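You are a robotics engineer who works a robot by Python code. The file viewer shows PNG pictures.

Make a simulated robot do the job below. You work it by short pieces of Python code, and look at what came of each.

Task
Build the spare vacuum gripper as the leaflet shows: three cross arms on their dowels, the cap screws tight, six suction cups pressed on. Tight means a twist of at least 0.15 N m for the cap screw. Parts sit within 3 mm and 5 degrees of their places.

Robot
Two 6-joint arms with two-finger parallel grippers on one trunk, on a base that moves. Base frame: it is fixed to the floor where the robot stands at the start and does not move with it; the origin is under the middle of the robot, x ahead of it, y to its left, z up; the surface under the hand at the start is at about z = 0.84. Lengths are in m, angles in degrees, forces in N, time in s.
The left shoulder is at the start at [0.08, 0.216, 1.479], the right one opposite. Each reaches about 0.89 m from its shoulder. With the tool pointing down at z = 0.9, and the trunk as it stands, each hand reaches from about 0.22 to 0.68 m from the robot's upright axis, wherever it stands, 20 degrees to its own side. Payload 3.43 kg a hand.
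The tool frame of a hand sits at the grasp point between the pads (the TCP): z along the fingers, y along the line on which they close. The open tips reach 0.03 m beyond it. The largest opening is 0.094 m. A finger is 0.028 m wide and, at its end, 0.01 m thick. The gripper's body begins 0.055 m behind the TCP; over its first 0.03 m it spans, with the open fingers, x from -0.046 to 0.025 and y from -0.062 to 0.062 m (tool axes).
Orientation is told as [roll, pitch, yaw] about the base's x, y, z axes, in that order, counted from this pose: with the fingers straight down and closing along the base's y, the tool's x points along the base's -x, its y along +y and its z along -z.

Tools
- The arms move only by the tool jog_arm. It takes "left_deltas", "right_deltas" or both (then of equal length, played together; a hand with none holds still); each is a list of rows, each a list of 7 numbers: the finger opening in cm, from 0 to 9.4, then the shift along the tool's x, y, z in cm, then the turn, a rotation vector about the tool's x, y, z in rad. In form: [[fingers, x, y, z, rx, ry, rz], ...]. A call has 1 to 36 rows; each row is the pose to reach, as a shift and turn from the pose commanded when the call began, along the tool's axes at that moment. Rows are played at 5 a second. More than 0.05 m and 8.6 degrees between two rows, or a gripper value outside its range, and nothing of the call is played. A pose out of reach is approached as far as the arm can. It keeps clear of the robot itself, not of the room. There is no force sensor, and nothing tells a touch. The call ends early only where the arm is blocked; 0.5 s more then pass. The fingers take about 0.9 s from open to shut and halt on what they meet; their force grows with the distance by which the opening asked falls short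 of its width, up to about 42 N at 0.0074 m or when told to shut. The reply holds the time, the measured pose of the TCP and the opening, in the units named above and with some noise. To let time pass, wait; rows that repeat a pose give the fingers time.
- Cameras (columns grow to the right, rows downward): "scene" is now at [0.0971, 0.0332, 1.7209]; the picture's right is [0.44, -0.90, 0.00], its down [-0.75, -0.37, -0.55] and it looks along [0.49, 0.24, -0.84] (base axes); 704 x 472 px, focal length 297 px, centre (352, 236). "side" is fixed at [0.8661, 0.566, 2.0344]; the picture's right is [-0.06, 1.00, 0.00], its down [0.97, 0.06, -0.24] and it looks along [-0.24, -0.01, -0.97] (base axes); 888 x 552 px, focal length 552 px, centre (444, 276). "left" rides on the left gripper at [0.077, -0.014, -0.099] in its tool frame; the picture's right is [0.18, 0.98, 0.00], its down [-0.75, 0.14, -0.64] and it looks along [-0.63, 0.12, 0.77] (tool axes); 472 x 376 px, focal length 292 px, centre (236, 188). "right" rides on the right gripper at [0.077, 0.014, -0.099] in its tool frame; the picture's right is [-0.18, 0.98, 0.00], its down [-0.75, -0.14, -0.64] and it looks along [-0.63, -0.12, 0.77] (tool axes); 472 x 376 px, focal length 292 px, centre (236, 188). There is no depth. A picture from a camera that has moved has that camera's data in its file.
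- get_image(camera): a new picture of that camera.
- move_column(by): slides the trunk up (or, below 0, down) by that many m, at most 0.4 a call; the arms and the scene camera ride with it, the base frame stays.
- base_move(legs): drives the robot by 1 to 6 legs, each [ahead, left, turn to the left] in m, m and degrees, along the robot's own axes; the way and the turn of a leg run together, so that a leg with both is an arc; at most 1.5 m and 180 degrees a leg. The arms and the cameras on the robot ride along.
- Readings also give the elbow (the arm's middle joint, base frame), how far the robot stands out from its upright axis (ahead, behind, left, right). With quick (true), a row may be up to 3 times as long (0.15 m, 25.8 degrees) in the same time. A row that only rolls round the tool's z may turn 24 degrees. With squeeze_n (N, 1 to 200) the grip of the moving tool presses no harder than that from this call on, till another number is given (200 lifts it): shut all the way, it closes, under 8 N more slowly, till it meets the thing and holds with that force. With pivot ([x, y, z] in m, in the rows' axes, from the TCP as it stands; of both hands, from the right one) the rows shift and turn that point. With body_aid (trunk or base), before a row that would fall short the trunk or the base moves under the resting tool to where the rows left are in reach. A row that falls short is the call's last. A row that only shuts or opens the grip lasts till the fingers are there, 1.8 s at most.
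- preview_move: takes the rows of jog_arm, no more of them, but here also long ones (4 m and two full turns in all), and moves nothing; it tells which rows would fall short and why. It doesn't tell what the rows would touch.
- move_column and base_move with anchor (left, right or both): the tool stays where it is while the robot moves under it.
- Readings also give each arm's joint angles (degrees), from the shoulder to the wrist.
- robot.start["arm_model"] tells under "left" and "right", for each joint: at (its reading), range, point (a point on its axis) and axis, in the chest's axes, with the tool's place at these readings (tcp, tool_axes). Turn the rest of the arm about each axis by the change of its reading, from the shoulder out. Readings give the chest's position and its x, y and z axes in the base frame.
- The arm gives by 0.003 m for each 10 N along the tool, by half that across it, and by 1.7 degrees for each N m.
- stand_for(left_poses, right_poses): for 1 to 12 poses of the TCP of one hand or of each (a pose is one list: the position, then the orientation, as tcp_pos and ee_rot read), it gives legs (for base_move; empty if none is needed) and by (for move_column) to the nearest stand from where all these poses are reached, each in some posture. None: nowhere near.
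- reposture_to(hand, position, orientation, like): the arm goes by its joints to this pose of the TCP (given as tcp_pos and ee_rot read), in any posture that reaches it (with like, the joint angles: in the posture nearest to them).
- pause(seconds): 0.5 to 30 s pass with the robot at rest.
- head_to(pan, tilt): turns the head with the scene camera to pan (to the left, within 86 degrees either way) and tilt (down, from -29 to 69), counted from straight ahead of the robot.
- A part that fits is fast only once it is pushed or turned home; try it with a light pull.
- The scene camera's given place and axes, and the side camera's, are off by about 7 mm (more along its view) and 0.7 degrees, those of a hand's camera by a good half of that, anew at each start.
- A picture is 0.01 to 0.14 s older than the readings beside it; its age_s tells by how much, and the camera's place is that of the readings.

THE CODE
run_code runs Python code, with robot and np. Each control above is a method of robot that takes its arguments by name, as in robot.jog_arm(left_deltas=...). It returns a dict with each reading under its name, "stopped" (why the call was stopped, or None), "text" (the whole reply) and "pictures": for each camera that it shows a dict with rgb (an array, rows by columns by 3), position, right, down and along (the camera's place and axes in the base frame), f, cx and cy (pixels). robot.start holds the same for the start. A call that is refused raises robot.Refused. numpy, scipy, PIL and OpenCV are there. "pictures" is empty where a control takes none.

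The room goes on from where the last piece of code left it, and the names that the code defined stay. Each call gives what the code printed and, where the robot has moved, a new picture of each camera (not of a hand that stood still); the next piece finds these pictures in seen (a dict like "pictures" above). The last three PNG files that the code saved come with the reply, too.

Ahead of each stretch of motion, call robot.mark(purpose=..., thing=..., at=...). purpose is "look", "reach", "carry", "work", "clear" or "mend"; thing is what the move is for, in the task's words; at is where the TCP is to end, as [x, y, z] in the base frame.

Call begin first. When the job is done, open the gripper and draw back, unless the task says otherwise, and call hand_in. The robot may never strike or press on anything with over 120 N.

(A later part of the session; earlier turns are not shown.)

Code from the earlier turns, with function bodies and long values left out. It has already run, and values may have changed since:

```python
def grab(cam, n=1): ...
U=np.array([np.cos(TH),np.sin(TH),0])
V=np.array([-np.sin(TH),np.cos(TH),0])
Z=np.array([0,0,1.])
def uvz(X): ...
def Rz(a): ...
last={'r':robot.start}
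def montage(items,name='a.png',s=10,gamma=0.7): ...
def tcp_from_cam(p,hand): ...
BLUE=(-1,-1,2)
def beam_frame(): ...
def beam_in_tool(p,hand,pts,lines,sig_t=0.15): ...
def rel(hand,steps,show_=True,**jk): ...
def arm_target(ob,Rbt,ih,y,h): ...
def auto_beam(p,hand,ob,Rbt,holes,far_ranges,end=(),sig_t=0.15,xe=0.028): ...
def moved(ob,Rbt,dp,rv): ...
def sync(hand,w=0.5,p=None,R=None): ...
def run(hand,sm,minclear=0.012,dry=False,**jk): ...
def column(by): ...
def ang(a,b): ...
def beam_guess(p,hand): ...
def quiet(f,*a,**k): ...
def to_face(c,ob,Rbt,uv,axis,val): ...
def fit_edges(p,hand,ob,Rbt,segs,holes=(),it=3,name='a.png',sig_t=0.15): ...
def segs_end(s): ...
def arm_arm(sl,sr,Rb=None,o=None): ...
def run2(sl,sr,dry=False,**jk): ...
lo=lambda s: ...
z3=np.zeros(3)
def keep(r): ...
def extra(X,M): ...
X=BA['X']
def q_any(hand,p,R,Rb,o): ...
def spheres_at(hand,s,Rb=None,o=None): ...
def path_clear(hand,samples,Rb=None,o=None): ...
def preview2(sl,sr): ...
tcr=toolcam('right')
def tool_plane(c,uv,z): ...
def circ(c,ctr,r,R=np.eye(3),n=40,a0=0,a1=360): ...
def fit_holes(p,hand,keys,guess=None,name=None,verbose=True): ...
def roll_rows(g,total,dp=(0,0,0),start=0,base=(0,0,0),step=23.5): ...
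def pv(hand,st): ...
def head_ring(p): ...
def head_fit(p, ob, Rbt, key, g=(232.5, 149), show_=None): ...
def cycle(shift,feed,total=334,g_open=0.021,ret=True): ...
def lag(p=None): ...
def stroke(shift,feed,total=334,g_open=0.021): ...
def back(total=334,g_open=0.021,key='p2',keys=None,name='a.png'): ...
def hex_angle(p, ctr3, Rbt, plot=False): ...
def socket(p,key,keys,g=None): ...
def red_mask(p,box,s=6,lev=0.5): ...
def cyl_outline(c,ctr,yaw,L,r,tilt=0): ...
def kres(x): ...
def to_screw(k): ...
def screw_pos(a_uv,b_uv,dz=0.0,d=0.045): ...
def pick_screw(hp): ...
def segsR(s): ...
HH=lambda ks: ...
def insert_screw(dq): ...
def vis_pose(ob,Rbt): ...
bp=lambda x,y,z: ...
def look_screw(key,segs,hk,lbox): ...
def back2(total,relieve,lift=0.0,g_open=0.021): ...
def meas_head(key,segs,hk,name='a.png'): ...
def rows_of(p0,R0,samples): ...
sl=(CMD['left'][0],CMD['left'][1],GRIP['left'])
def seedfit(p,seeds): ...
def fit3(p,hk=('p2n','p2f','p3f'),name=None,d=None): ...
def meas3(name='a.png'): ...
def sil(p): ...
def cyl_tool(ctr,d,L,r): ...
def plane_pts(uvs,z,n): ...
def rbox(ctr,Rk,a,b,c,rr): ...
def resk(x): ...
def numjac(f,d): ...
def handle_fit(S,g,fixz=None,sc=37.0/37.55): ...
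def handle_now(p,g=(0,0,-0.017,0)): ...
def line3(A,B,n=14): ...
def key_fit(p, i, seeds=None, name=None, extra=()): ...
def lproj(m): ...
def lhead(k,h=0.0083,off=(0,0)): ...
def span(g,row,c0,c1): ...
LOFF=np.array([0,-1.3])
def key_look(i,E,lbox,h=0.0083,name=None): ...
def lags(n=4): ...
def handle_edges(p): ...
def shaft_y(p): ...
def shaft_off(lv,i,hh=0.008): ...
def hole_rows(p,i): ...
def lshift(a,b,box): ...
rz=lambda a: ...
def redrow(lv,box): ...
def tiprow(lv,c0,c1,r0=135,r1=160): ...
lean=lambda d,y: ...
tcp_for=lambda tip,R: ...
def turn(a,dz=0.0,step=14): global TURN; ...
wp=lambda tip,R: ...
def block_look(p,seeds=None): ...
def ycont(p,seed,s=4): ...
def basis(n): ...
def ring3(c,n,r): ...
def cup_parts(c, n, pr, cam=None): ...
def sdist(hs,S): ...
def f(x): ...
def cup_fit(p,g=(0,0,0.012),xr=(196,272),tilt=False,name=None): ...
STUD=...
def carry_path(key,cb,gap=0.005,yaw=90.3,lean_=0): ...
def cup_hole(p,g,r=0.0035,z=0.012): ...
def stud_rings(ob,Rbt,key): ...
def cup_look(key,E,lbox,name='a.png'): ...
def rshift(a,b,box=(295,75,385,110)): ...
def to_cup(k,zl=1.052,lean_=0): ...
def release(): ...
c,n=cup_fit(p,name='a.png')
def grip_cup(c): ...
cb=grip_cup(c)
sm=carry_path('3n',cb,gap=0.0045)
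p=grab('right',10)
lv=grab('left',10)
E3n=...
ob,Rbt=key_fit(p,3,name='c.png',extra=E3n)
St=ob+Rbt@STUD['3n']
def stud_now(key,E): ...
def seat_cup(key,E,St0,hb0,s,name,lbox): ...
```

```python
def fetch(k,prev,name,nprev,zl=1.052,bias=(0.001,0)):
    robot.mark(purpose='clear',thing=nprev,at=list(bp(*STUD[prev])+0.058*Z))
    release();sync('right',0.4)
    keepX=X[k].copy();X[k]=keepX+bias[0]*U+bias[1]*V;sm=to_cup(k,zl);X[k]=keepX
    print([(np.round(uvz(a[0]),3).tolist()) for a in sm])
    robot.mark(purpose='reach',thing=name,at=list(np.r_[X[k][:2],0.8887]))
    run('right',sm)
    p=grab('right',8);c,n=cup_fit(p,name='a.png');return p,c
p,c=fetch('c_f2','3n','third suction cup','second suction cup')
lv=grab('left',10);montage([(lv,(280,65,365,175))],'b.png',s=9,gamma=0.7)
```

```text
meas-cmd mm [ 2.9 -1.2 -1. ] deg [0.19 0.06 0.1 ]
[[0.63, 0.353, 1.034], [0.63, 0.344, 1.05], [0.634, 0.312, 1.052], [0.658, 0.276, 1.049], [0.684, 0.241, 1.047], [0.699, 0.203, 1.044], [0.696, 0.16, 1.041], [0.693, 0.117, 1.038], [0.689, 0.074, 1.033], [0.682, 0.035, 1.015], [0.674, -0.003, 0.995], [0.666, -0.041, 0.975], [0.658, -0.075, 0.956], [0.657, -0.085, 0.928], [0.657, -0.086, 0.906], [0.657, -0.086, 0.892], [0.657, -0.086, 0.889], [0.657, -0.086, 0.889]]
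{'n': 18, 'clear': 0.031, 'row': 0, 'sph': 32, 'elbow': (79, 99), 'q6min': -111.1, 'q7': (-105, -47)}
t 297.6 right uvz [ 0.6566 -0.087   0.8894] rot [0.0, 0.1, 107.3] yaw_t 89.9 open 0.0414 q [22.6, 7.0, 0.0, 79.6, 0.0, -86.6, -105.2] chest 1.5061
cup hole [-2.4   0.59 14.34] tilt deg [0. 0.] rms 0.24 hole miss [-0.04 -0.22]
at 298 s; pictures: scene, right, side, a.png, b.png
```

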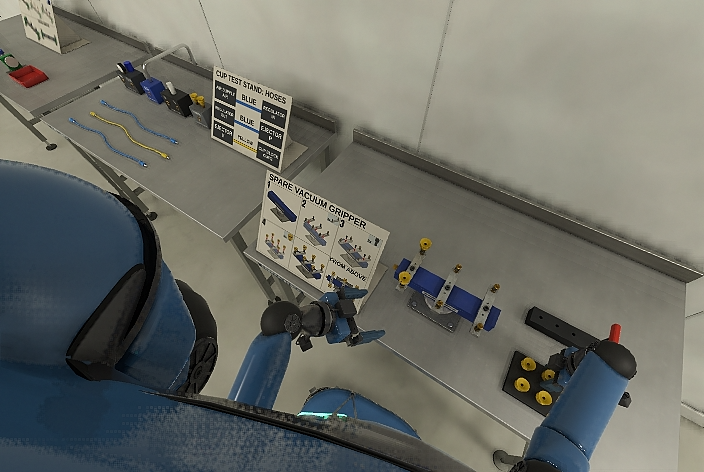

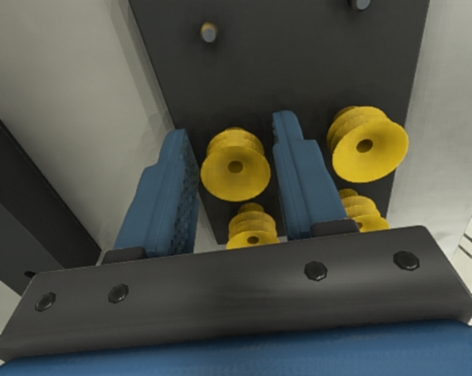

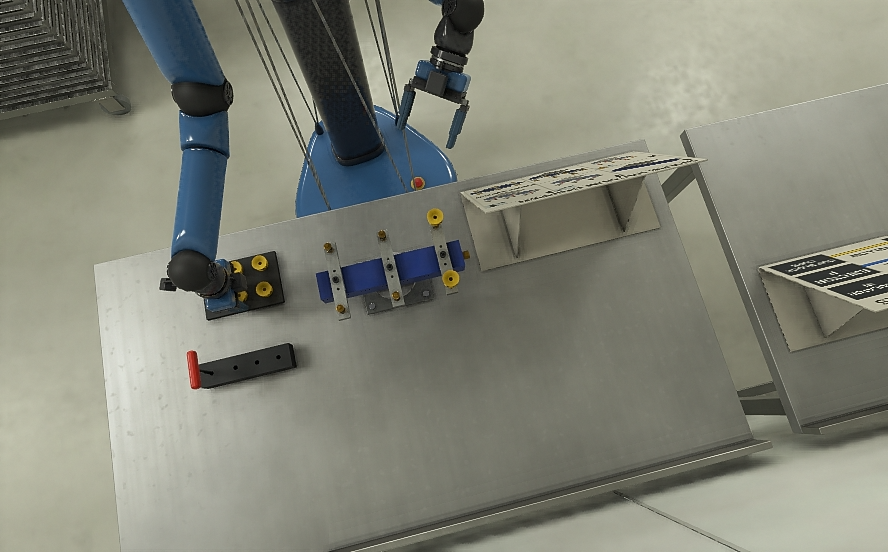

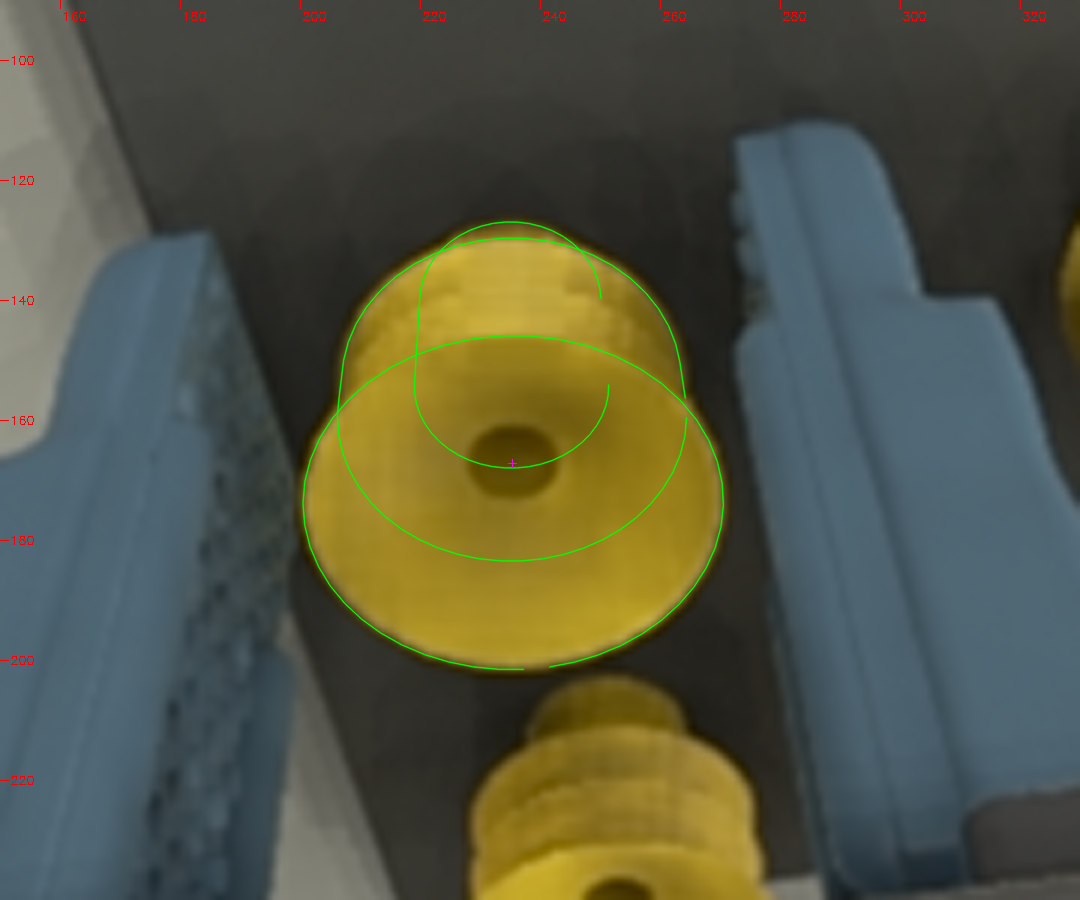

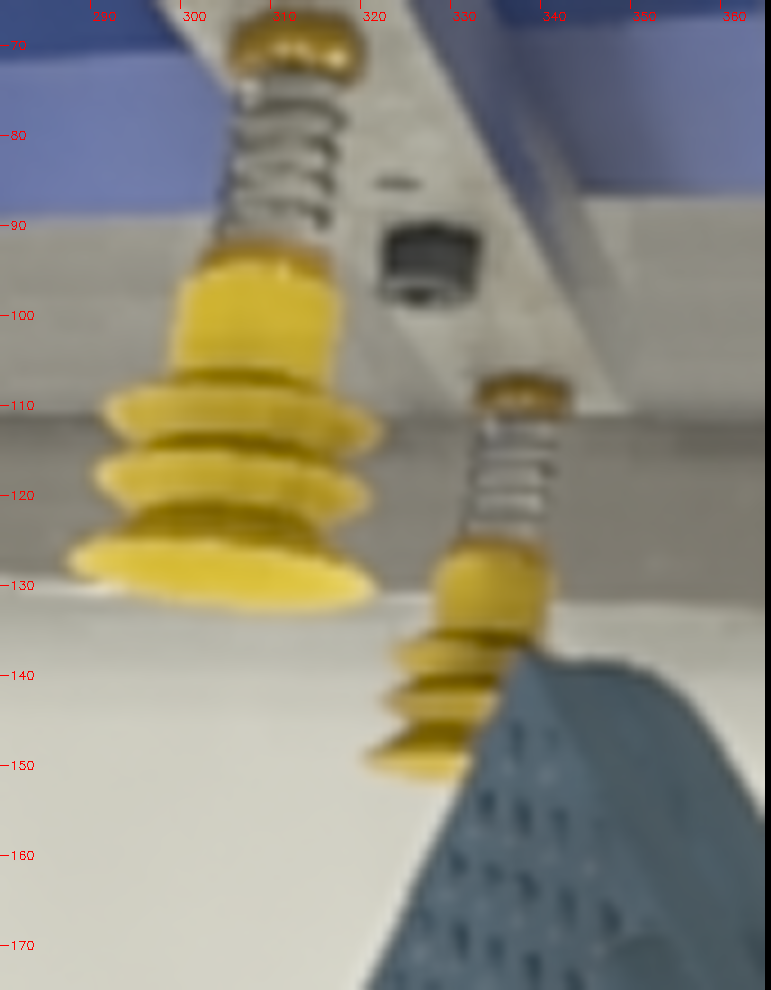

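```python
def grip_cup(c):
    dq=np.array([c[0]*0.7,(c[1]-0.0002)*0.75,(c[2]-0.0127)*0.8])
    mv=np.linalg.norm(dq)>0.0007
    if not mv: dq=z3
    rel('right',([(0.041,dq,z3)] if mv else [])+[(0,dq,z3)])
    p=grab('right',8);hb=cup_hole(p,np.array([234.,166]));c2,n2=cup_fit(p,xr=(204,258),tilt=True)
    c1=tool_plane(tcr,hb,0.65*(c[2]-dq[2])+0.35*c2[2]);print('hole px',hb,'in tool',c1*1e3)
    sync('right',0.4,*tcp_from_cam(p,'right'))
    assert 0.027<last['r']['right_opening']<0.033
    return c1+[0,0,0.0244]
def edges_for(key):
    y=STUD[key][1];s_=1 if key[1]=='f' else -1   # s_: side of the beam that the hand is on
    if key[0]=='2': return [((-s_*0.028,y-0.022,0),(-s_*0.028,y-0.045,0),BLUE,0.15),((-s_*0.028,y+0.028,0),(-s_*0.028,y+0.075,0),BLUE,0.2),((s_*0.028,y-0.025,-0.04),(s_*0.028,y-0.048,-0.04),BLUE,0.4)]
    return [((-s_*0.028,y-0.02,0),(-s_*0.028,y-0.037,0),BLUE,0.15),((-0.025,-0.15,0),(0.025,-0.15,0),BLUE,0.25),((-s_*0.028,y+0.028,0),(-s_*0.028,y+0.075,0),BLUE,0.2)]
def hover_look(key,E):
    p=grab('right',10);lv=grab('left',10)
    ob,Rbt=key_fit(p,int(key[0]),name='c.png',extra=E);St=ob+Rbt@STUD[key];hb=cup_hole(p,np.array([234.,166]));print('stud tip in tool',St*1e3,'minus cup',(St-cb)*1e3,Rbt[:,2],hb)
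    q=lproj(STUD[key])+LOFF;lbox=(int(q[0]-20),int(q[1]-18),int(q[0]+18),int(q[1]+35))
    montage([(p,(212,92,258,145),stud_rings(ob,Rbt,key)[:1]+[circ(tcr,cb,0.0082)]),(lv,lbox)],'a.png',s=16,gamma=0.7)
    return St,hb,lbox
cb=grip_cup(c)
sm=carry_path('2f',cb,gap=0.0045)
robot.mark(purpose='carry',thing='third suction cup',at=list(bp(*STUD['2f'])+0.029*Z))
run('right',sm)
E=edges_for('2f');St,hb,lbox=hover_look('2f',E)
```

```text
t 298.5 right uvz [ 0.6571 -0.0857  0.8874] rot [0.0, 0.2, 107.3] yaw_t 89.9 open 0.03 q [22.3, 6.9, 0.0, 79.4, -0.1, -86.2, -104.9] chest 1.5061
cup hole [ 0.38  0.37 12.13] tilt deg [1.4 1.5] rms 0.20 hole miss [ 0.13 -0.6 ]
hole px [233.75 165.75] in tool [-0.3819  0.1413 12.715 ]
meas-cmd mm [-0.2 -1.   1.8] deg [-0.07 -0.02 -0.37]
{'n': 15, 'clear': 0.143, 'row': 13, 'sph': 36, 'elbow': (71, 98), 'q6min': -111.6, 'q7': (-105, -65)}
t 301.9 right uvz [0.7584 0.246  1.0356] rot [0.0, 0.2, 107.3] yaw_t 89.9 open 0.0293 q [-18.0, 30.7, 0.0, 70.8, 0.0, -101.5, -64.6] chest 1.5061
shift vs readings mm [-1.04 -0.76  1.5 ] deg [0.02 0.07 0.18]
  res [[-0.0, -0.02], [0.08, 0.01], [-0.01, 0.01, -0.89], [0.12, 0.01, -0.09], [0.06, 0.16, 0.74]]
stud tip in tool [ 0.1093  0.1984 43.0651] minus cup [0.4912 0.057  5.9501] [ 0.0015 -0.0002 -1.    ] [233.75 165.75]
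at 302 s; pictures: scene, right, side, c.png, a.png
```

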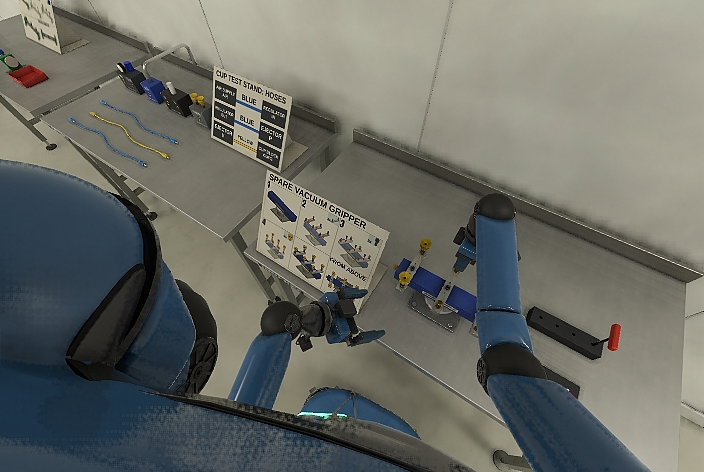

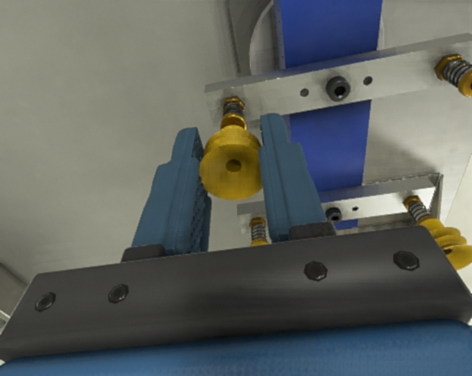

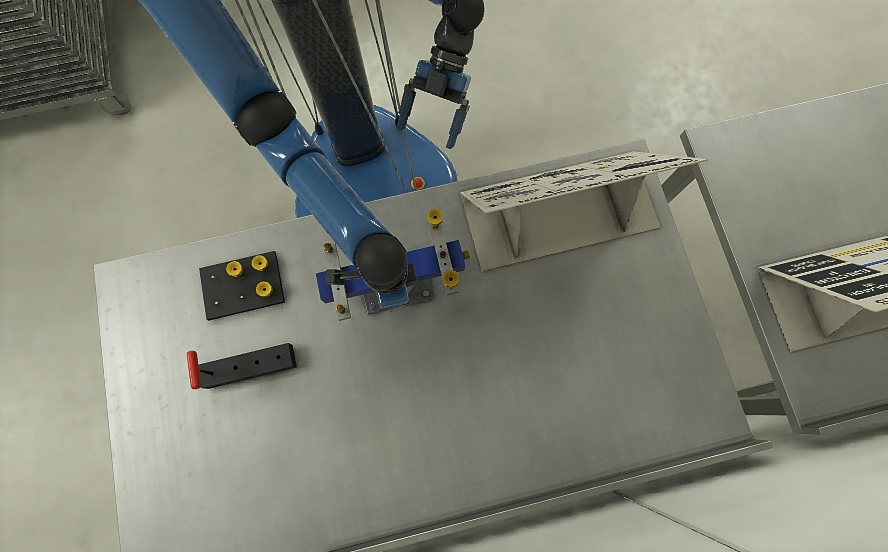

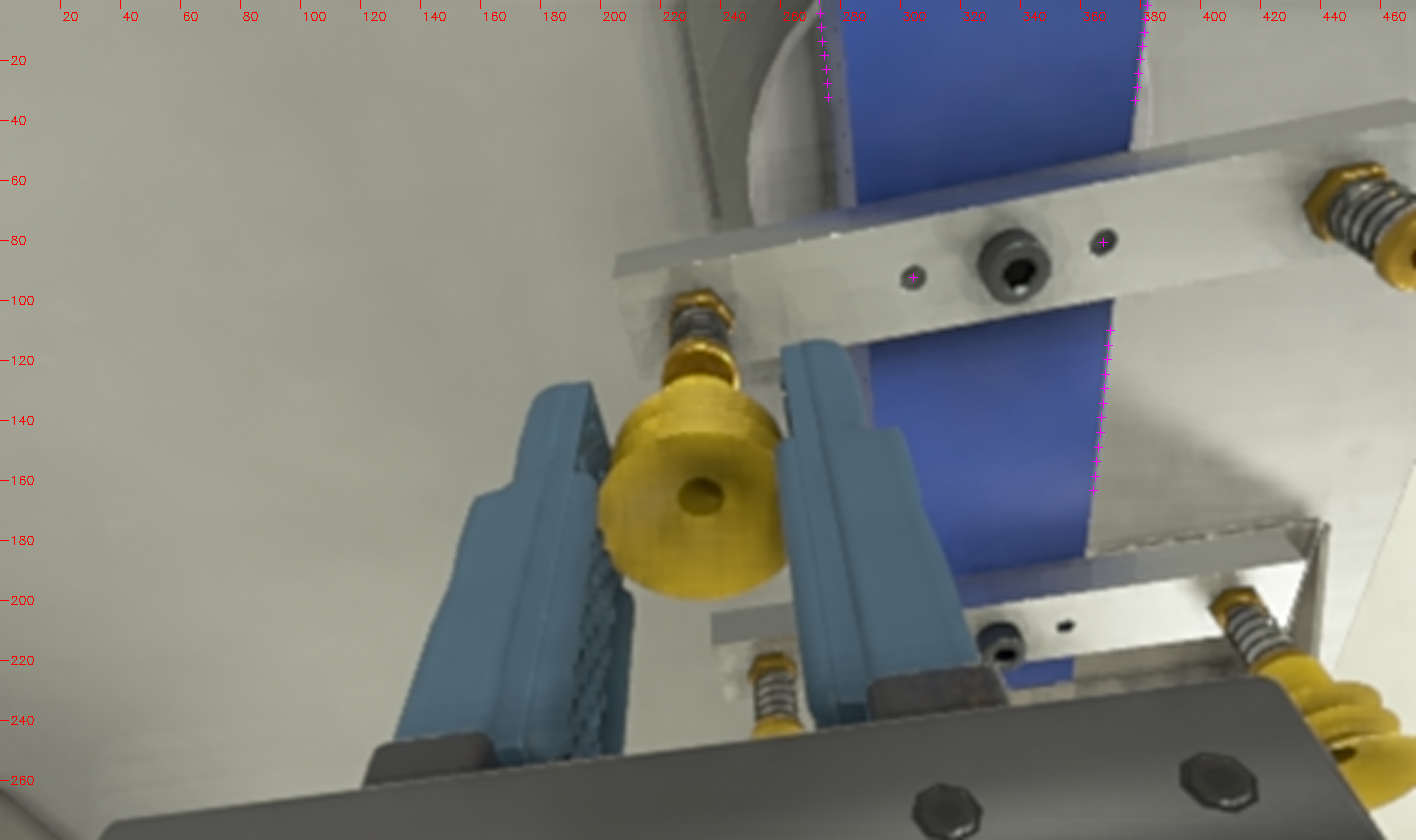

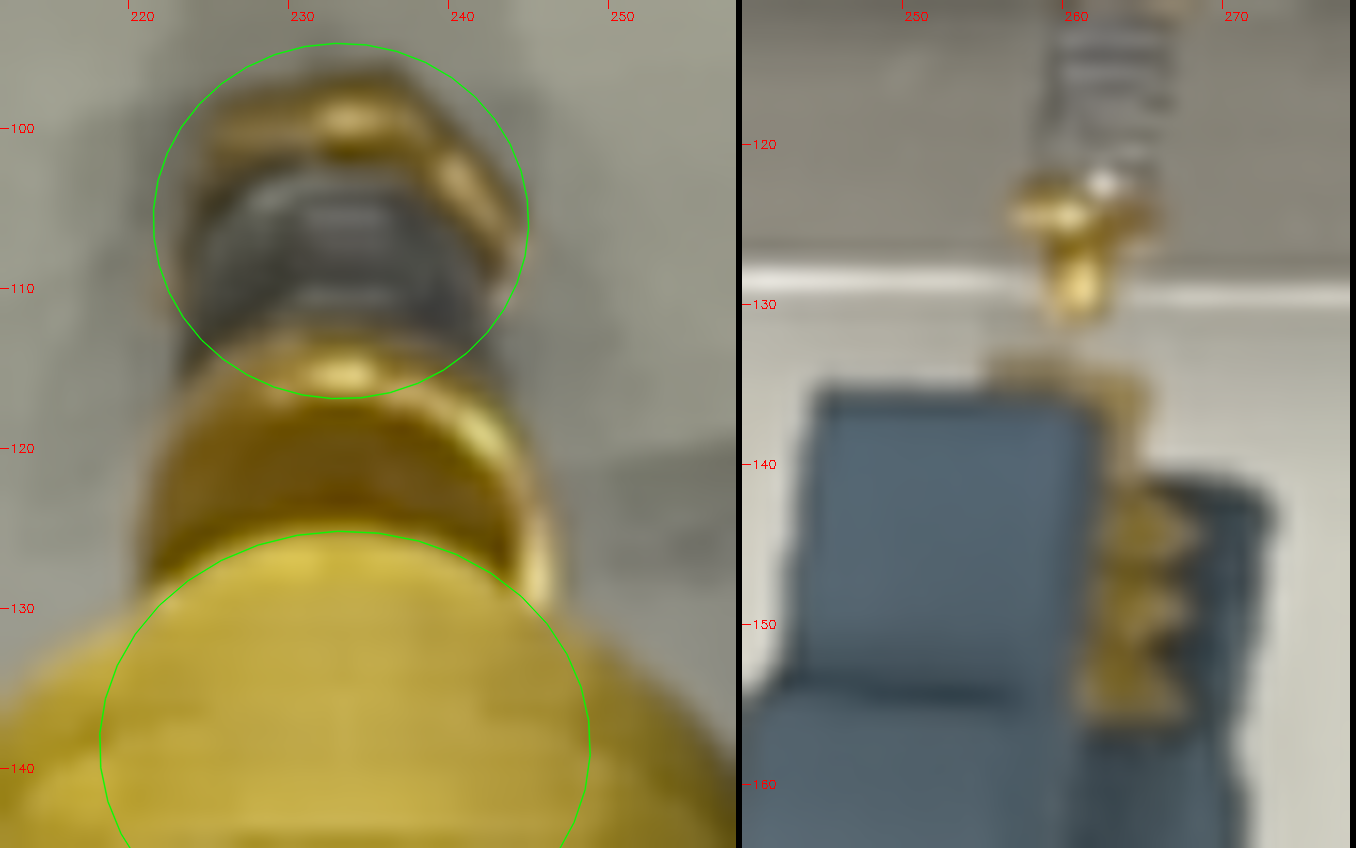

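```python
ok=seat_cup('2f',E,St,hb,(0.0003,0),'third suction cup',lbox);print(ok)
```

```text
stud tip in tool [-0.32  0.14 33.18] cup hole px [233.75 165.75]
dip: commanded 9.0 went 9.9
stud tip in tool [-0.23 -0.05 30.08] cup hole px [233.75 165.75]
press: commanded 10.6 went 3.1, depth 7.0
t 304.9 right uvz [0.7583 0.2452 1.0221] rot [0.2, -0.1, 107.4] yaw_t 90.0 open 0.0293 q [-17.9, 30.4, 0.0, 69.2, 0.1, -99.6, -64.6] chest 1.5059
stud tip in tool [-0.19  0.06 29.97] cup hole px [233.67 165.75]
pull: hand rose -0.1 mm nut shift px (np.float64(-0.125), np.float64(0.125), 0.981)
True
at 305 s; pictures: scene, right, side, a.png
```

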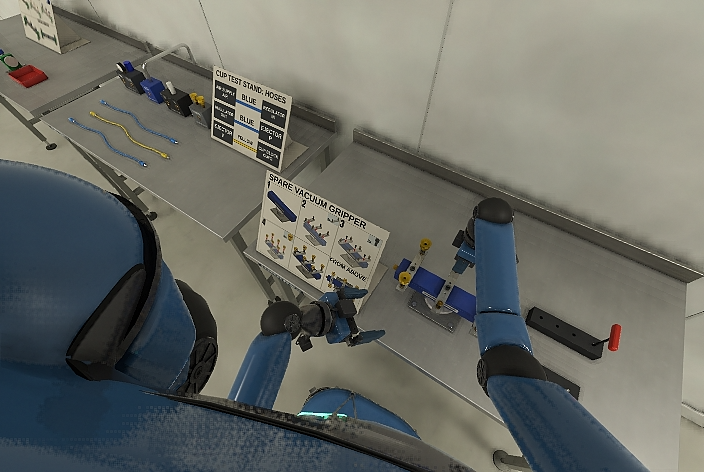

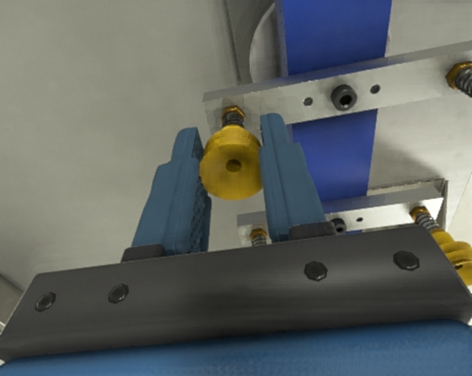

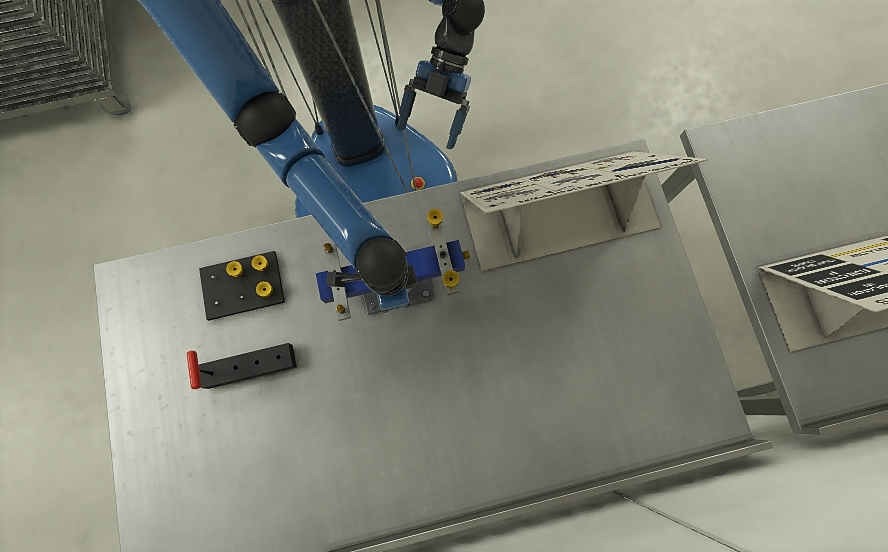

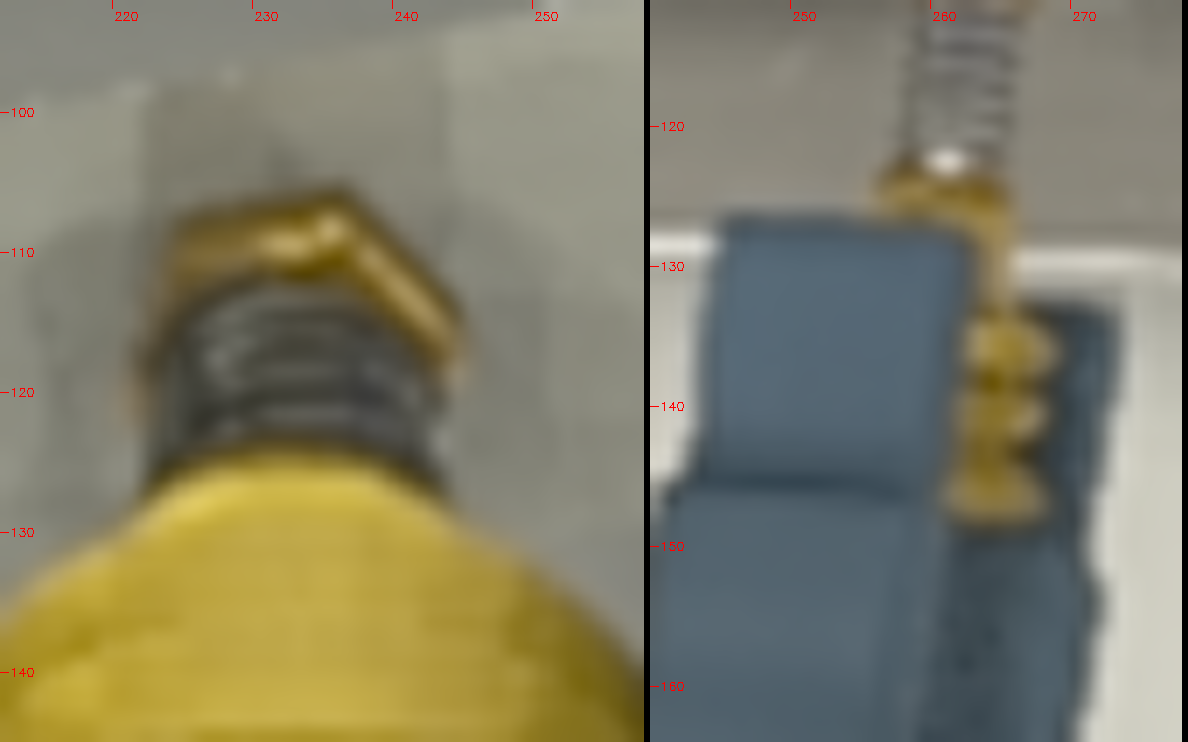

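```python
p,c=fetch('c_n2','2f','fourth suction cup','third suction cup',bias=(0.0012,0.0008))
if np.abs(c[:2]).max()<0.004 and abs(c[2]-0.0127)<0.003:
    cb=grip_cup(c)
    sm=carry_path('2n',cb,gap=0.004)
    print([(np.round(uvz(a[0]+a[1]@cb),3).tolist()) for a in sm]);run('right',sm,dry=True)
```

```text
meas-cmd mm [ 0.3 -1.  -0.3] deg [0.03 0.22 0.1 ]
[[0.758, 0.243, 1.034], [0.758, 0.235, 1.05], [0.756, 0.202, 1.051], [0.737, 0.164, 1.047], [0.717, 0.127, 1.042], [0.698, 0.089, 1.037], [0.678, 0.054, 1.024], [0.658, 0.021, 1.007], [0.637, -0.013, 0.99], [0.617, -0.046, 0.972], [0.6, -0.076, 0.954], [0.597, -0.085, 0.927], [0.597, -0.085, 0.905], [0.597, -0.085, 0.892], [0.597, -0.085, 0.889], [0.597, -0.085, 0.889]]
{'n': 16, 'clear': 0.145, 'row': 0, 'sph': 36, 'elbow': (71, 104), 'q6min': -111.2, 'q7': (-108, -65)}
t 309.5 right uvz [ 0.5961 -0.0853  0.8879] rot [-0.3, -0.1, 107.4] yaw_t 90.0 open 0.0417 q [25.1, -2.6, 0.0, 90.3, 0.2, -87.4, -107.7] chest 1.5055
cup hole [ 0.81  0.85 11.62] tilt deg [ 0. -0.] rms 0.19 hole miss [-0.1  -0.44]
t 310.4 right uvz [ 0.5951 -0.0864  0.8884] rot [-0.3, -0.1, 107.4] yaw_t 90.0 open 0.0298 q [25.2, -2.7, 0.0, 90.6, 0.2, -87.6, -107.8] chest 1.5055
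cup hole [ 0.84  0.53 11.9 ] tilt deg [1.  0.4] rms 0.19 hole miss [ 0.1  -0.75]
hole px [234.   165.33] in tool [ 0.1406  0.3586 12.2794]
meas-cmd mm [ 0.1  0.5 -1.1] deg [ 0.18 -0.32 -0.24]
[[0.597, -0.086, 0.861], [0.597, -0.086, 0.882], [0.606, -0.074, 0.908], [0.629, -0.045, 0.931], [0.651, -0.017, 0.953], [0.674, 0.012, 0.976], [0.695, 0.041, 0.998], [0.7, 0.082, 1.004], [0.699, 0.125, 1.005], [0.68, 0.162, 1.006], [0.658, 0.192, 1.006], [0.642, 0.216, 1.006], [0.632, 0.233, 1.003], [0.63, 0.242, 0.999], [0.63, 0.245, 0.998], [0.63, 0.245, 0.998]]
{'n': 16, 'clear': 0.137, 'row': 14, 'sph': 32, 'elbow': (92, 102), 'q6min': -112.7, 'q7': (-108, -58)}
every row is in reach
at 310 s; pictures: scene, right, side, a.png
```

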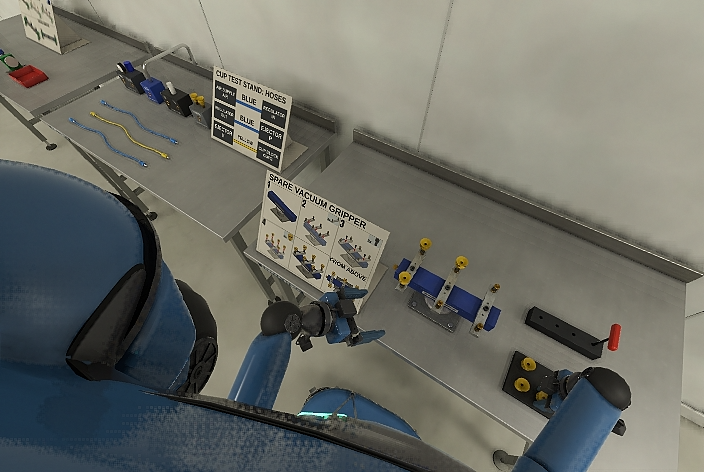

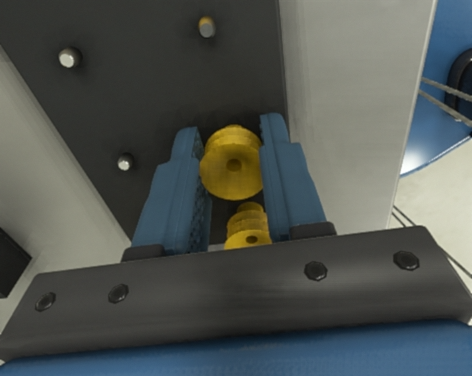

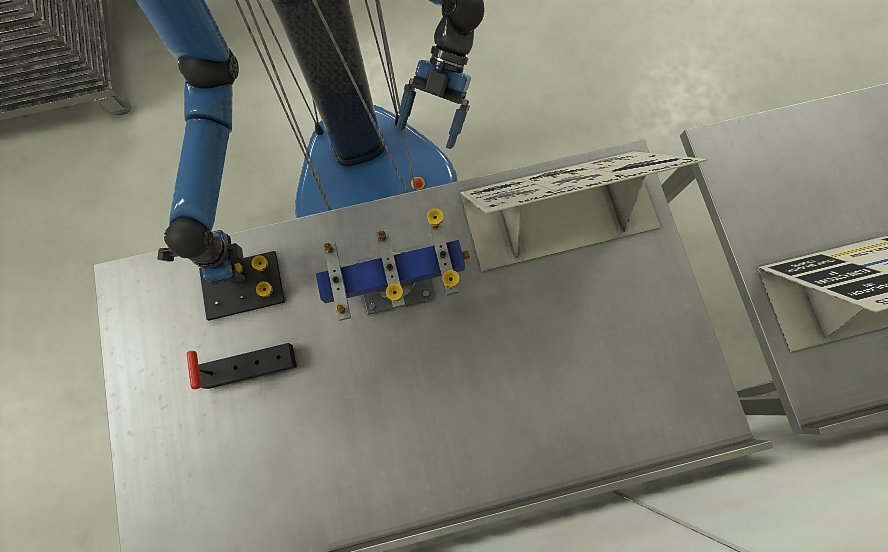

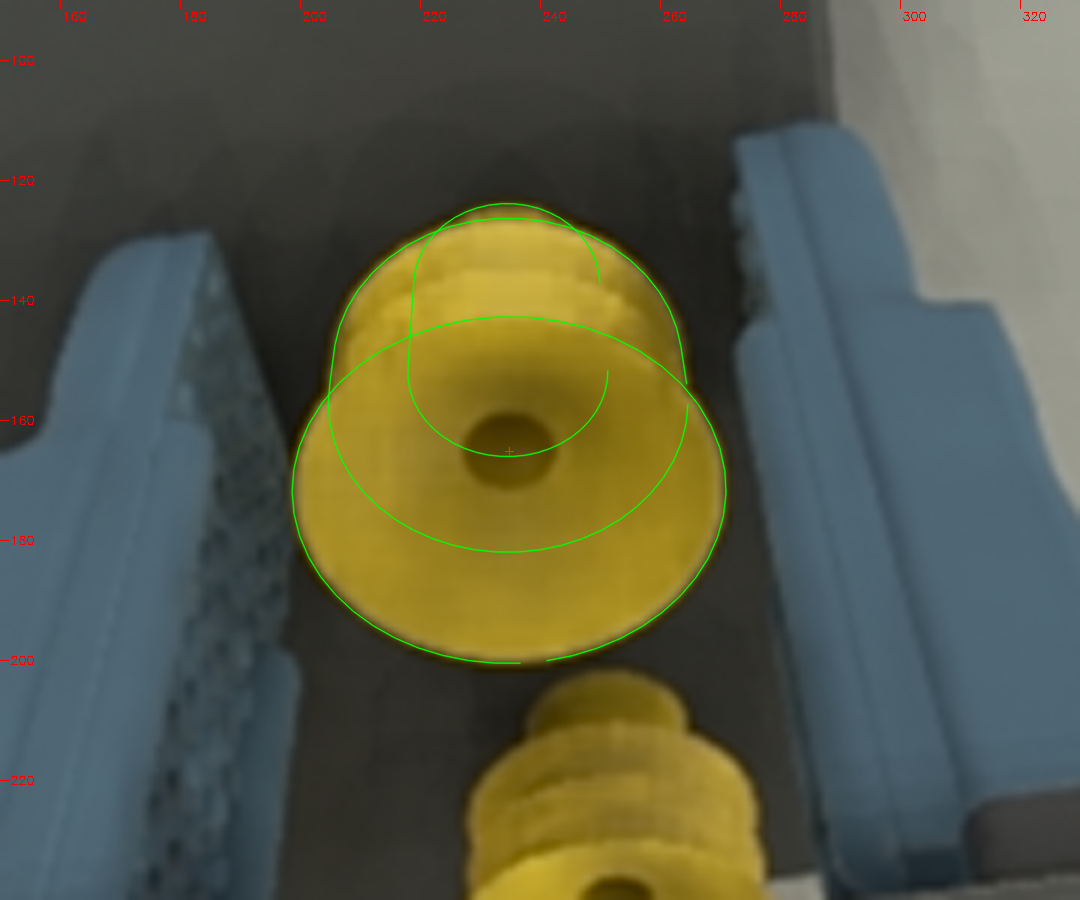

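```python
robot.mark(purpose='carry',thing='fourth suction cup',at=list(bp(*STUD['2n'])+0.029*Z))
run('right',sm)
E=edges_for('2n');St,hb,lbox=hover_look('2n',E)
```

```text
{'n': 16, 'clear': 0.137, 'row': 14, 'sph': 32, 'elbow': (92, 102), 'q6min': -112.7, 'q7': (-108, -58)}
t 313.7 right uvz [0.6285 0.2463 1.0354] rot [0.0, 0.1, 107.8] yaw_t 90.4 open 0.0294 q [-25.6, 12.0, 0.0, 99.2, 0.0, -111.3, -57.4] chest 1.5055
shift vs readings mm [-2.41 -2.24  2.79] deg [ 0.01 -0.01  0.02]
  res [[-0.26, -0.0], [0.54, -0.19], [0.3, 0.1, 0.04], [-0.34, -0.09, -0.15], [-0.43, -0.43, -0.35]]
stud tip in tool [-0.4548 -3.9568 43.755 ] minus cup [-0.5955 -4.3154  7.0756] [ 0.0002  0.0014 -1.    ] [234.09 165.33]
at 314 s; pictures: scene, right, side, c.png, a.png
```

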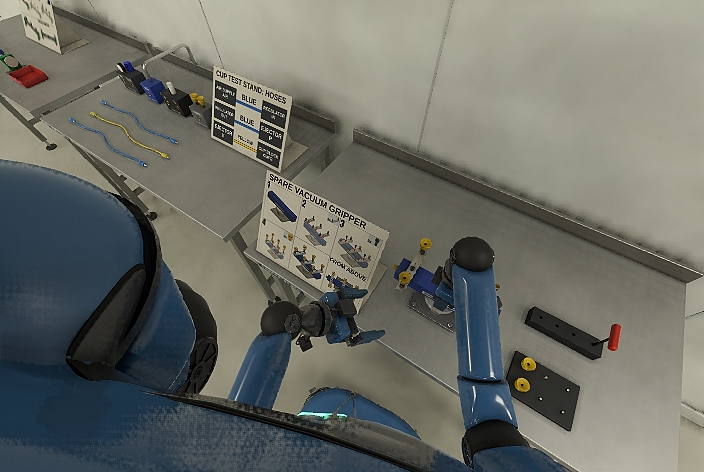

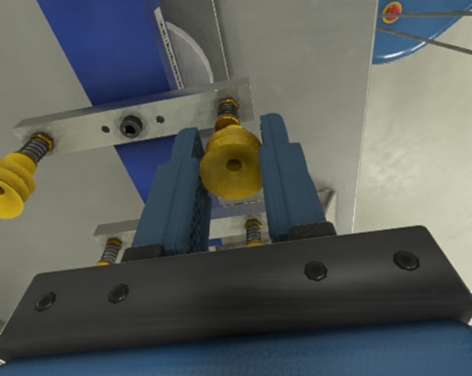

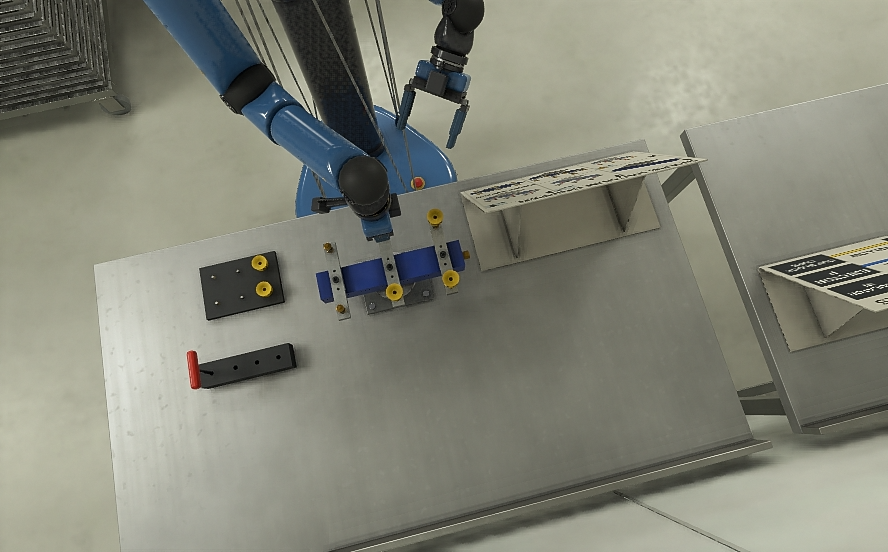

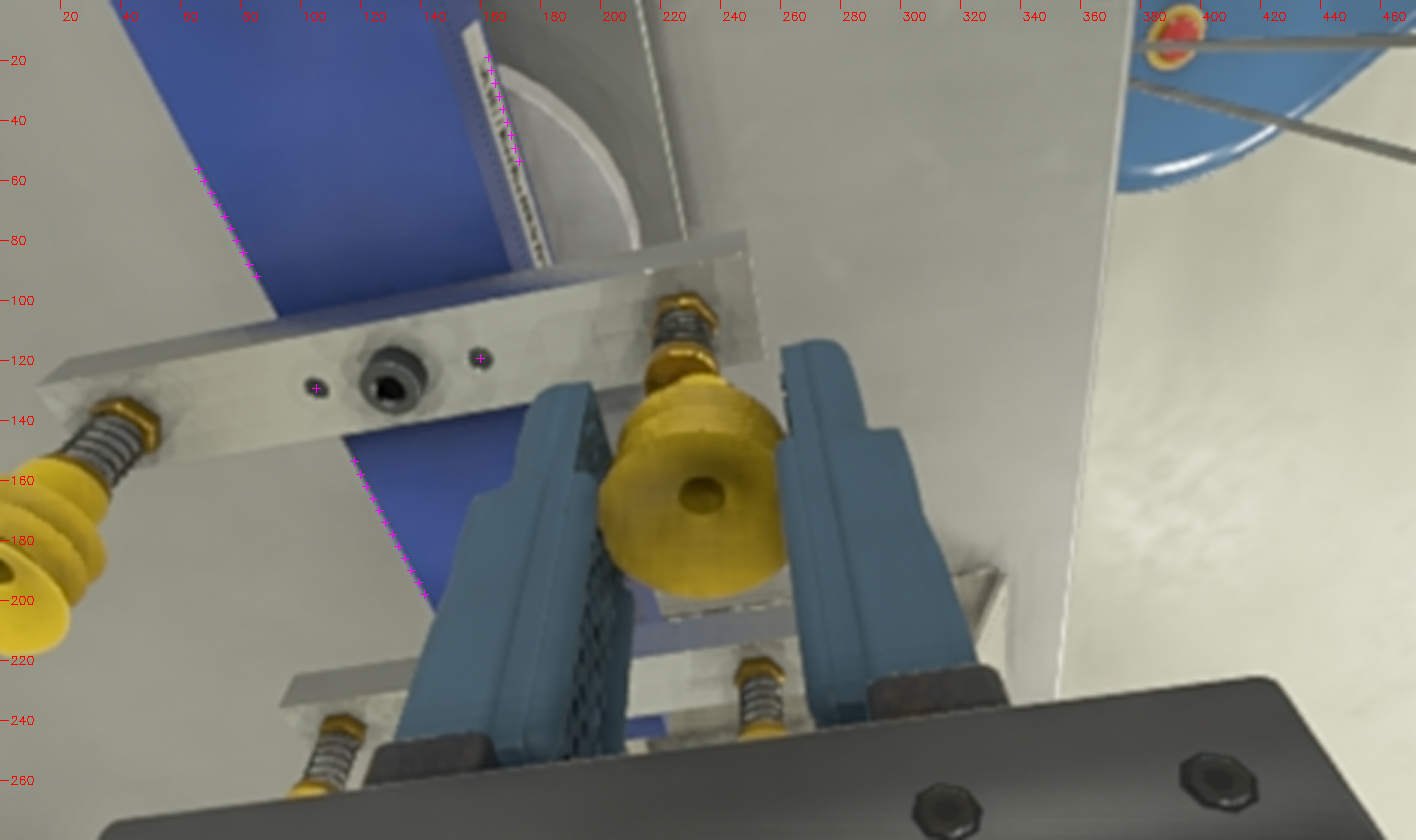

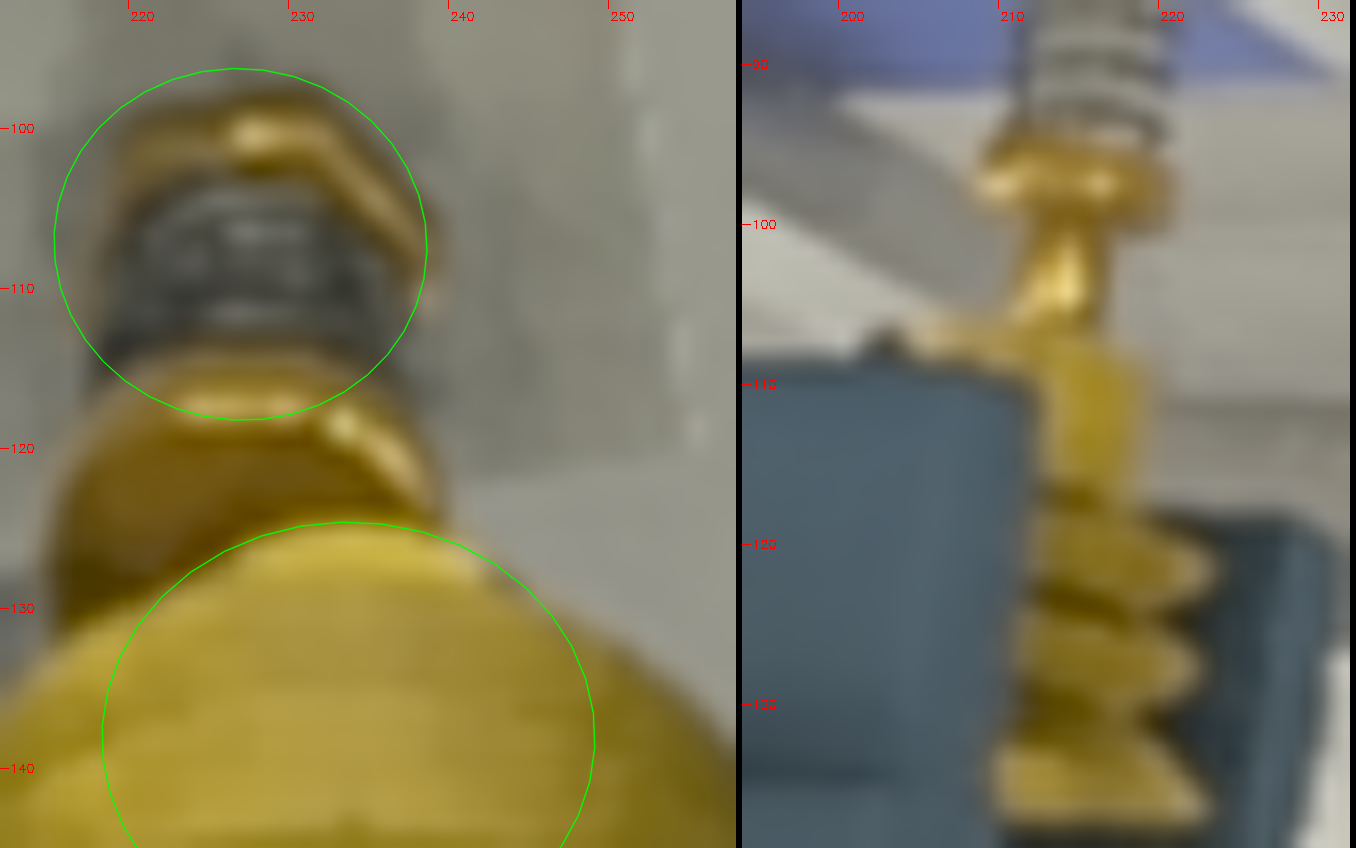

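```python
s=np.array([-0.0005,-0.0033,0])
rel('right',[(0,s*0.55,z3),(0,s+[0,0,0.001],z3),(0,s+[0,0,0.0016],z3),(0,s+[0,0,0.0016],z3)])
E=E[:2]+[((-0.028,-0.062,-0.04),(-0.028,-0.075,-0.04),BLUE,0.5)][:0]+[((0.028,-0.05,0),(0.028,-0.06,0),BLUE,0.2)]
St,hb,lbox=hover_look('2n',E)
```

```text
t 314.7 right uvz [0.6332 0.2459 1.0327] rot [0.1, 0.1, 107.9] yaw_t 90.5 open 0.0294 q [-25.3, 12.7, 0.0, 97.6, 0.0, -110.5, -57.7] chest 1.5055
shift vs readings mm [-1.31 -0.89  0.06] deg [ 0.01  0.15 -0.09]
  res [[0.0, 0.01], [0.52, -0.28], [0.26, 0.08, 0.03], [-0.39, -0.15, 0.13], [-0.05, 0.01, 0.07]]
stud tip in tool [ 0.6881  2.545  39.7066] minus cup [0.5475 2.1863 3.0271] [-0.0008 -0.     -1.    ] [234.08 165.33]
at 315 s; pictures: scene, right, side, c.png, a.png
```

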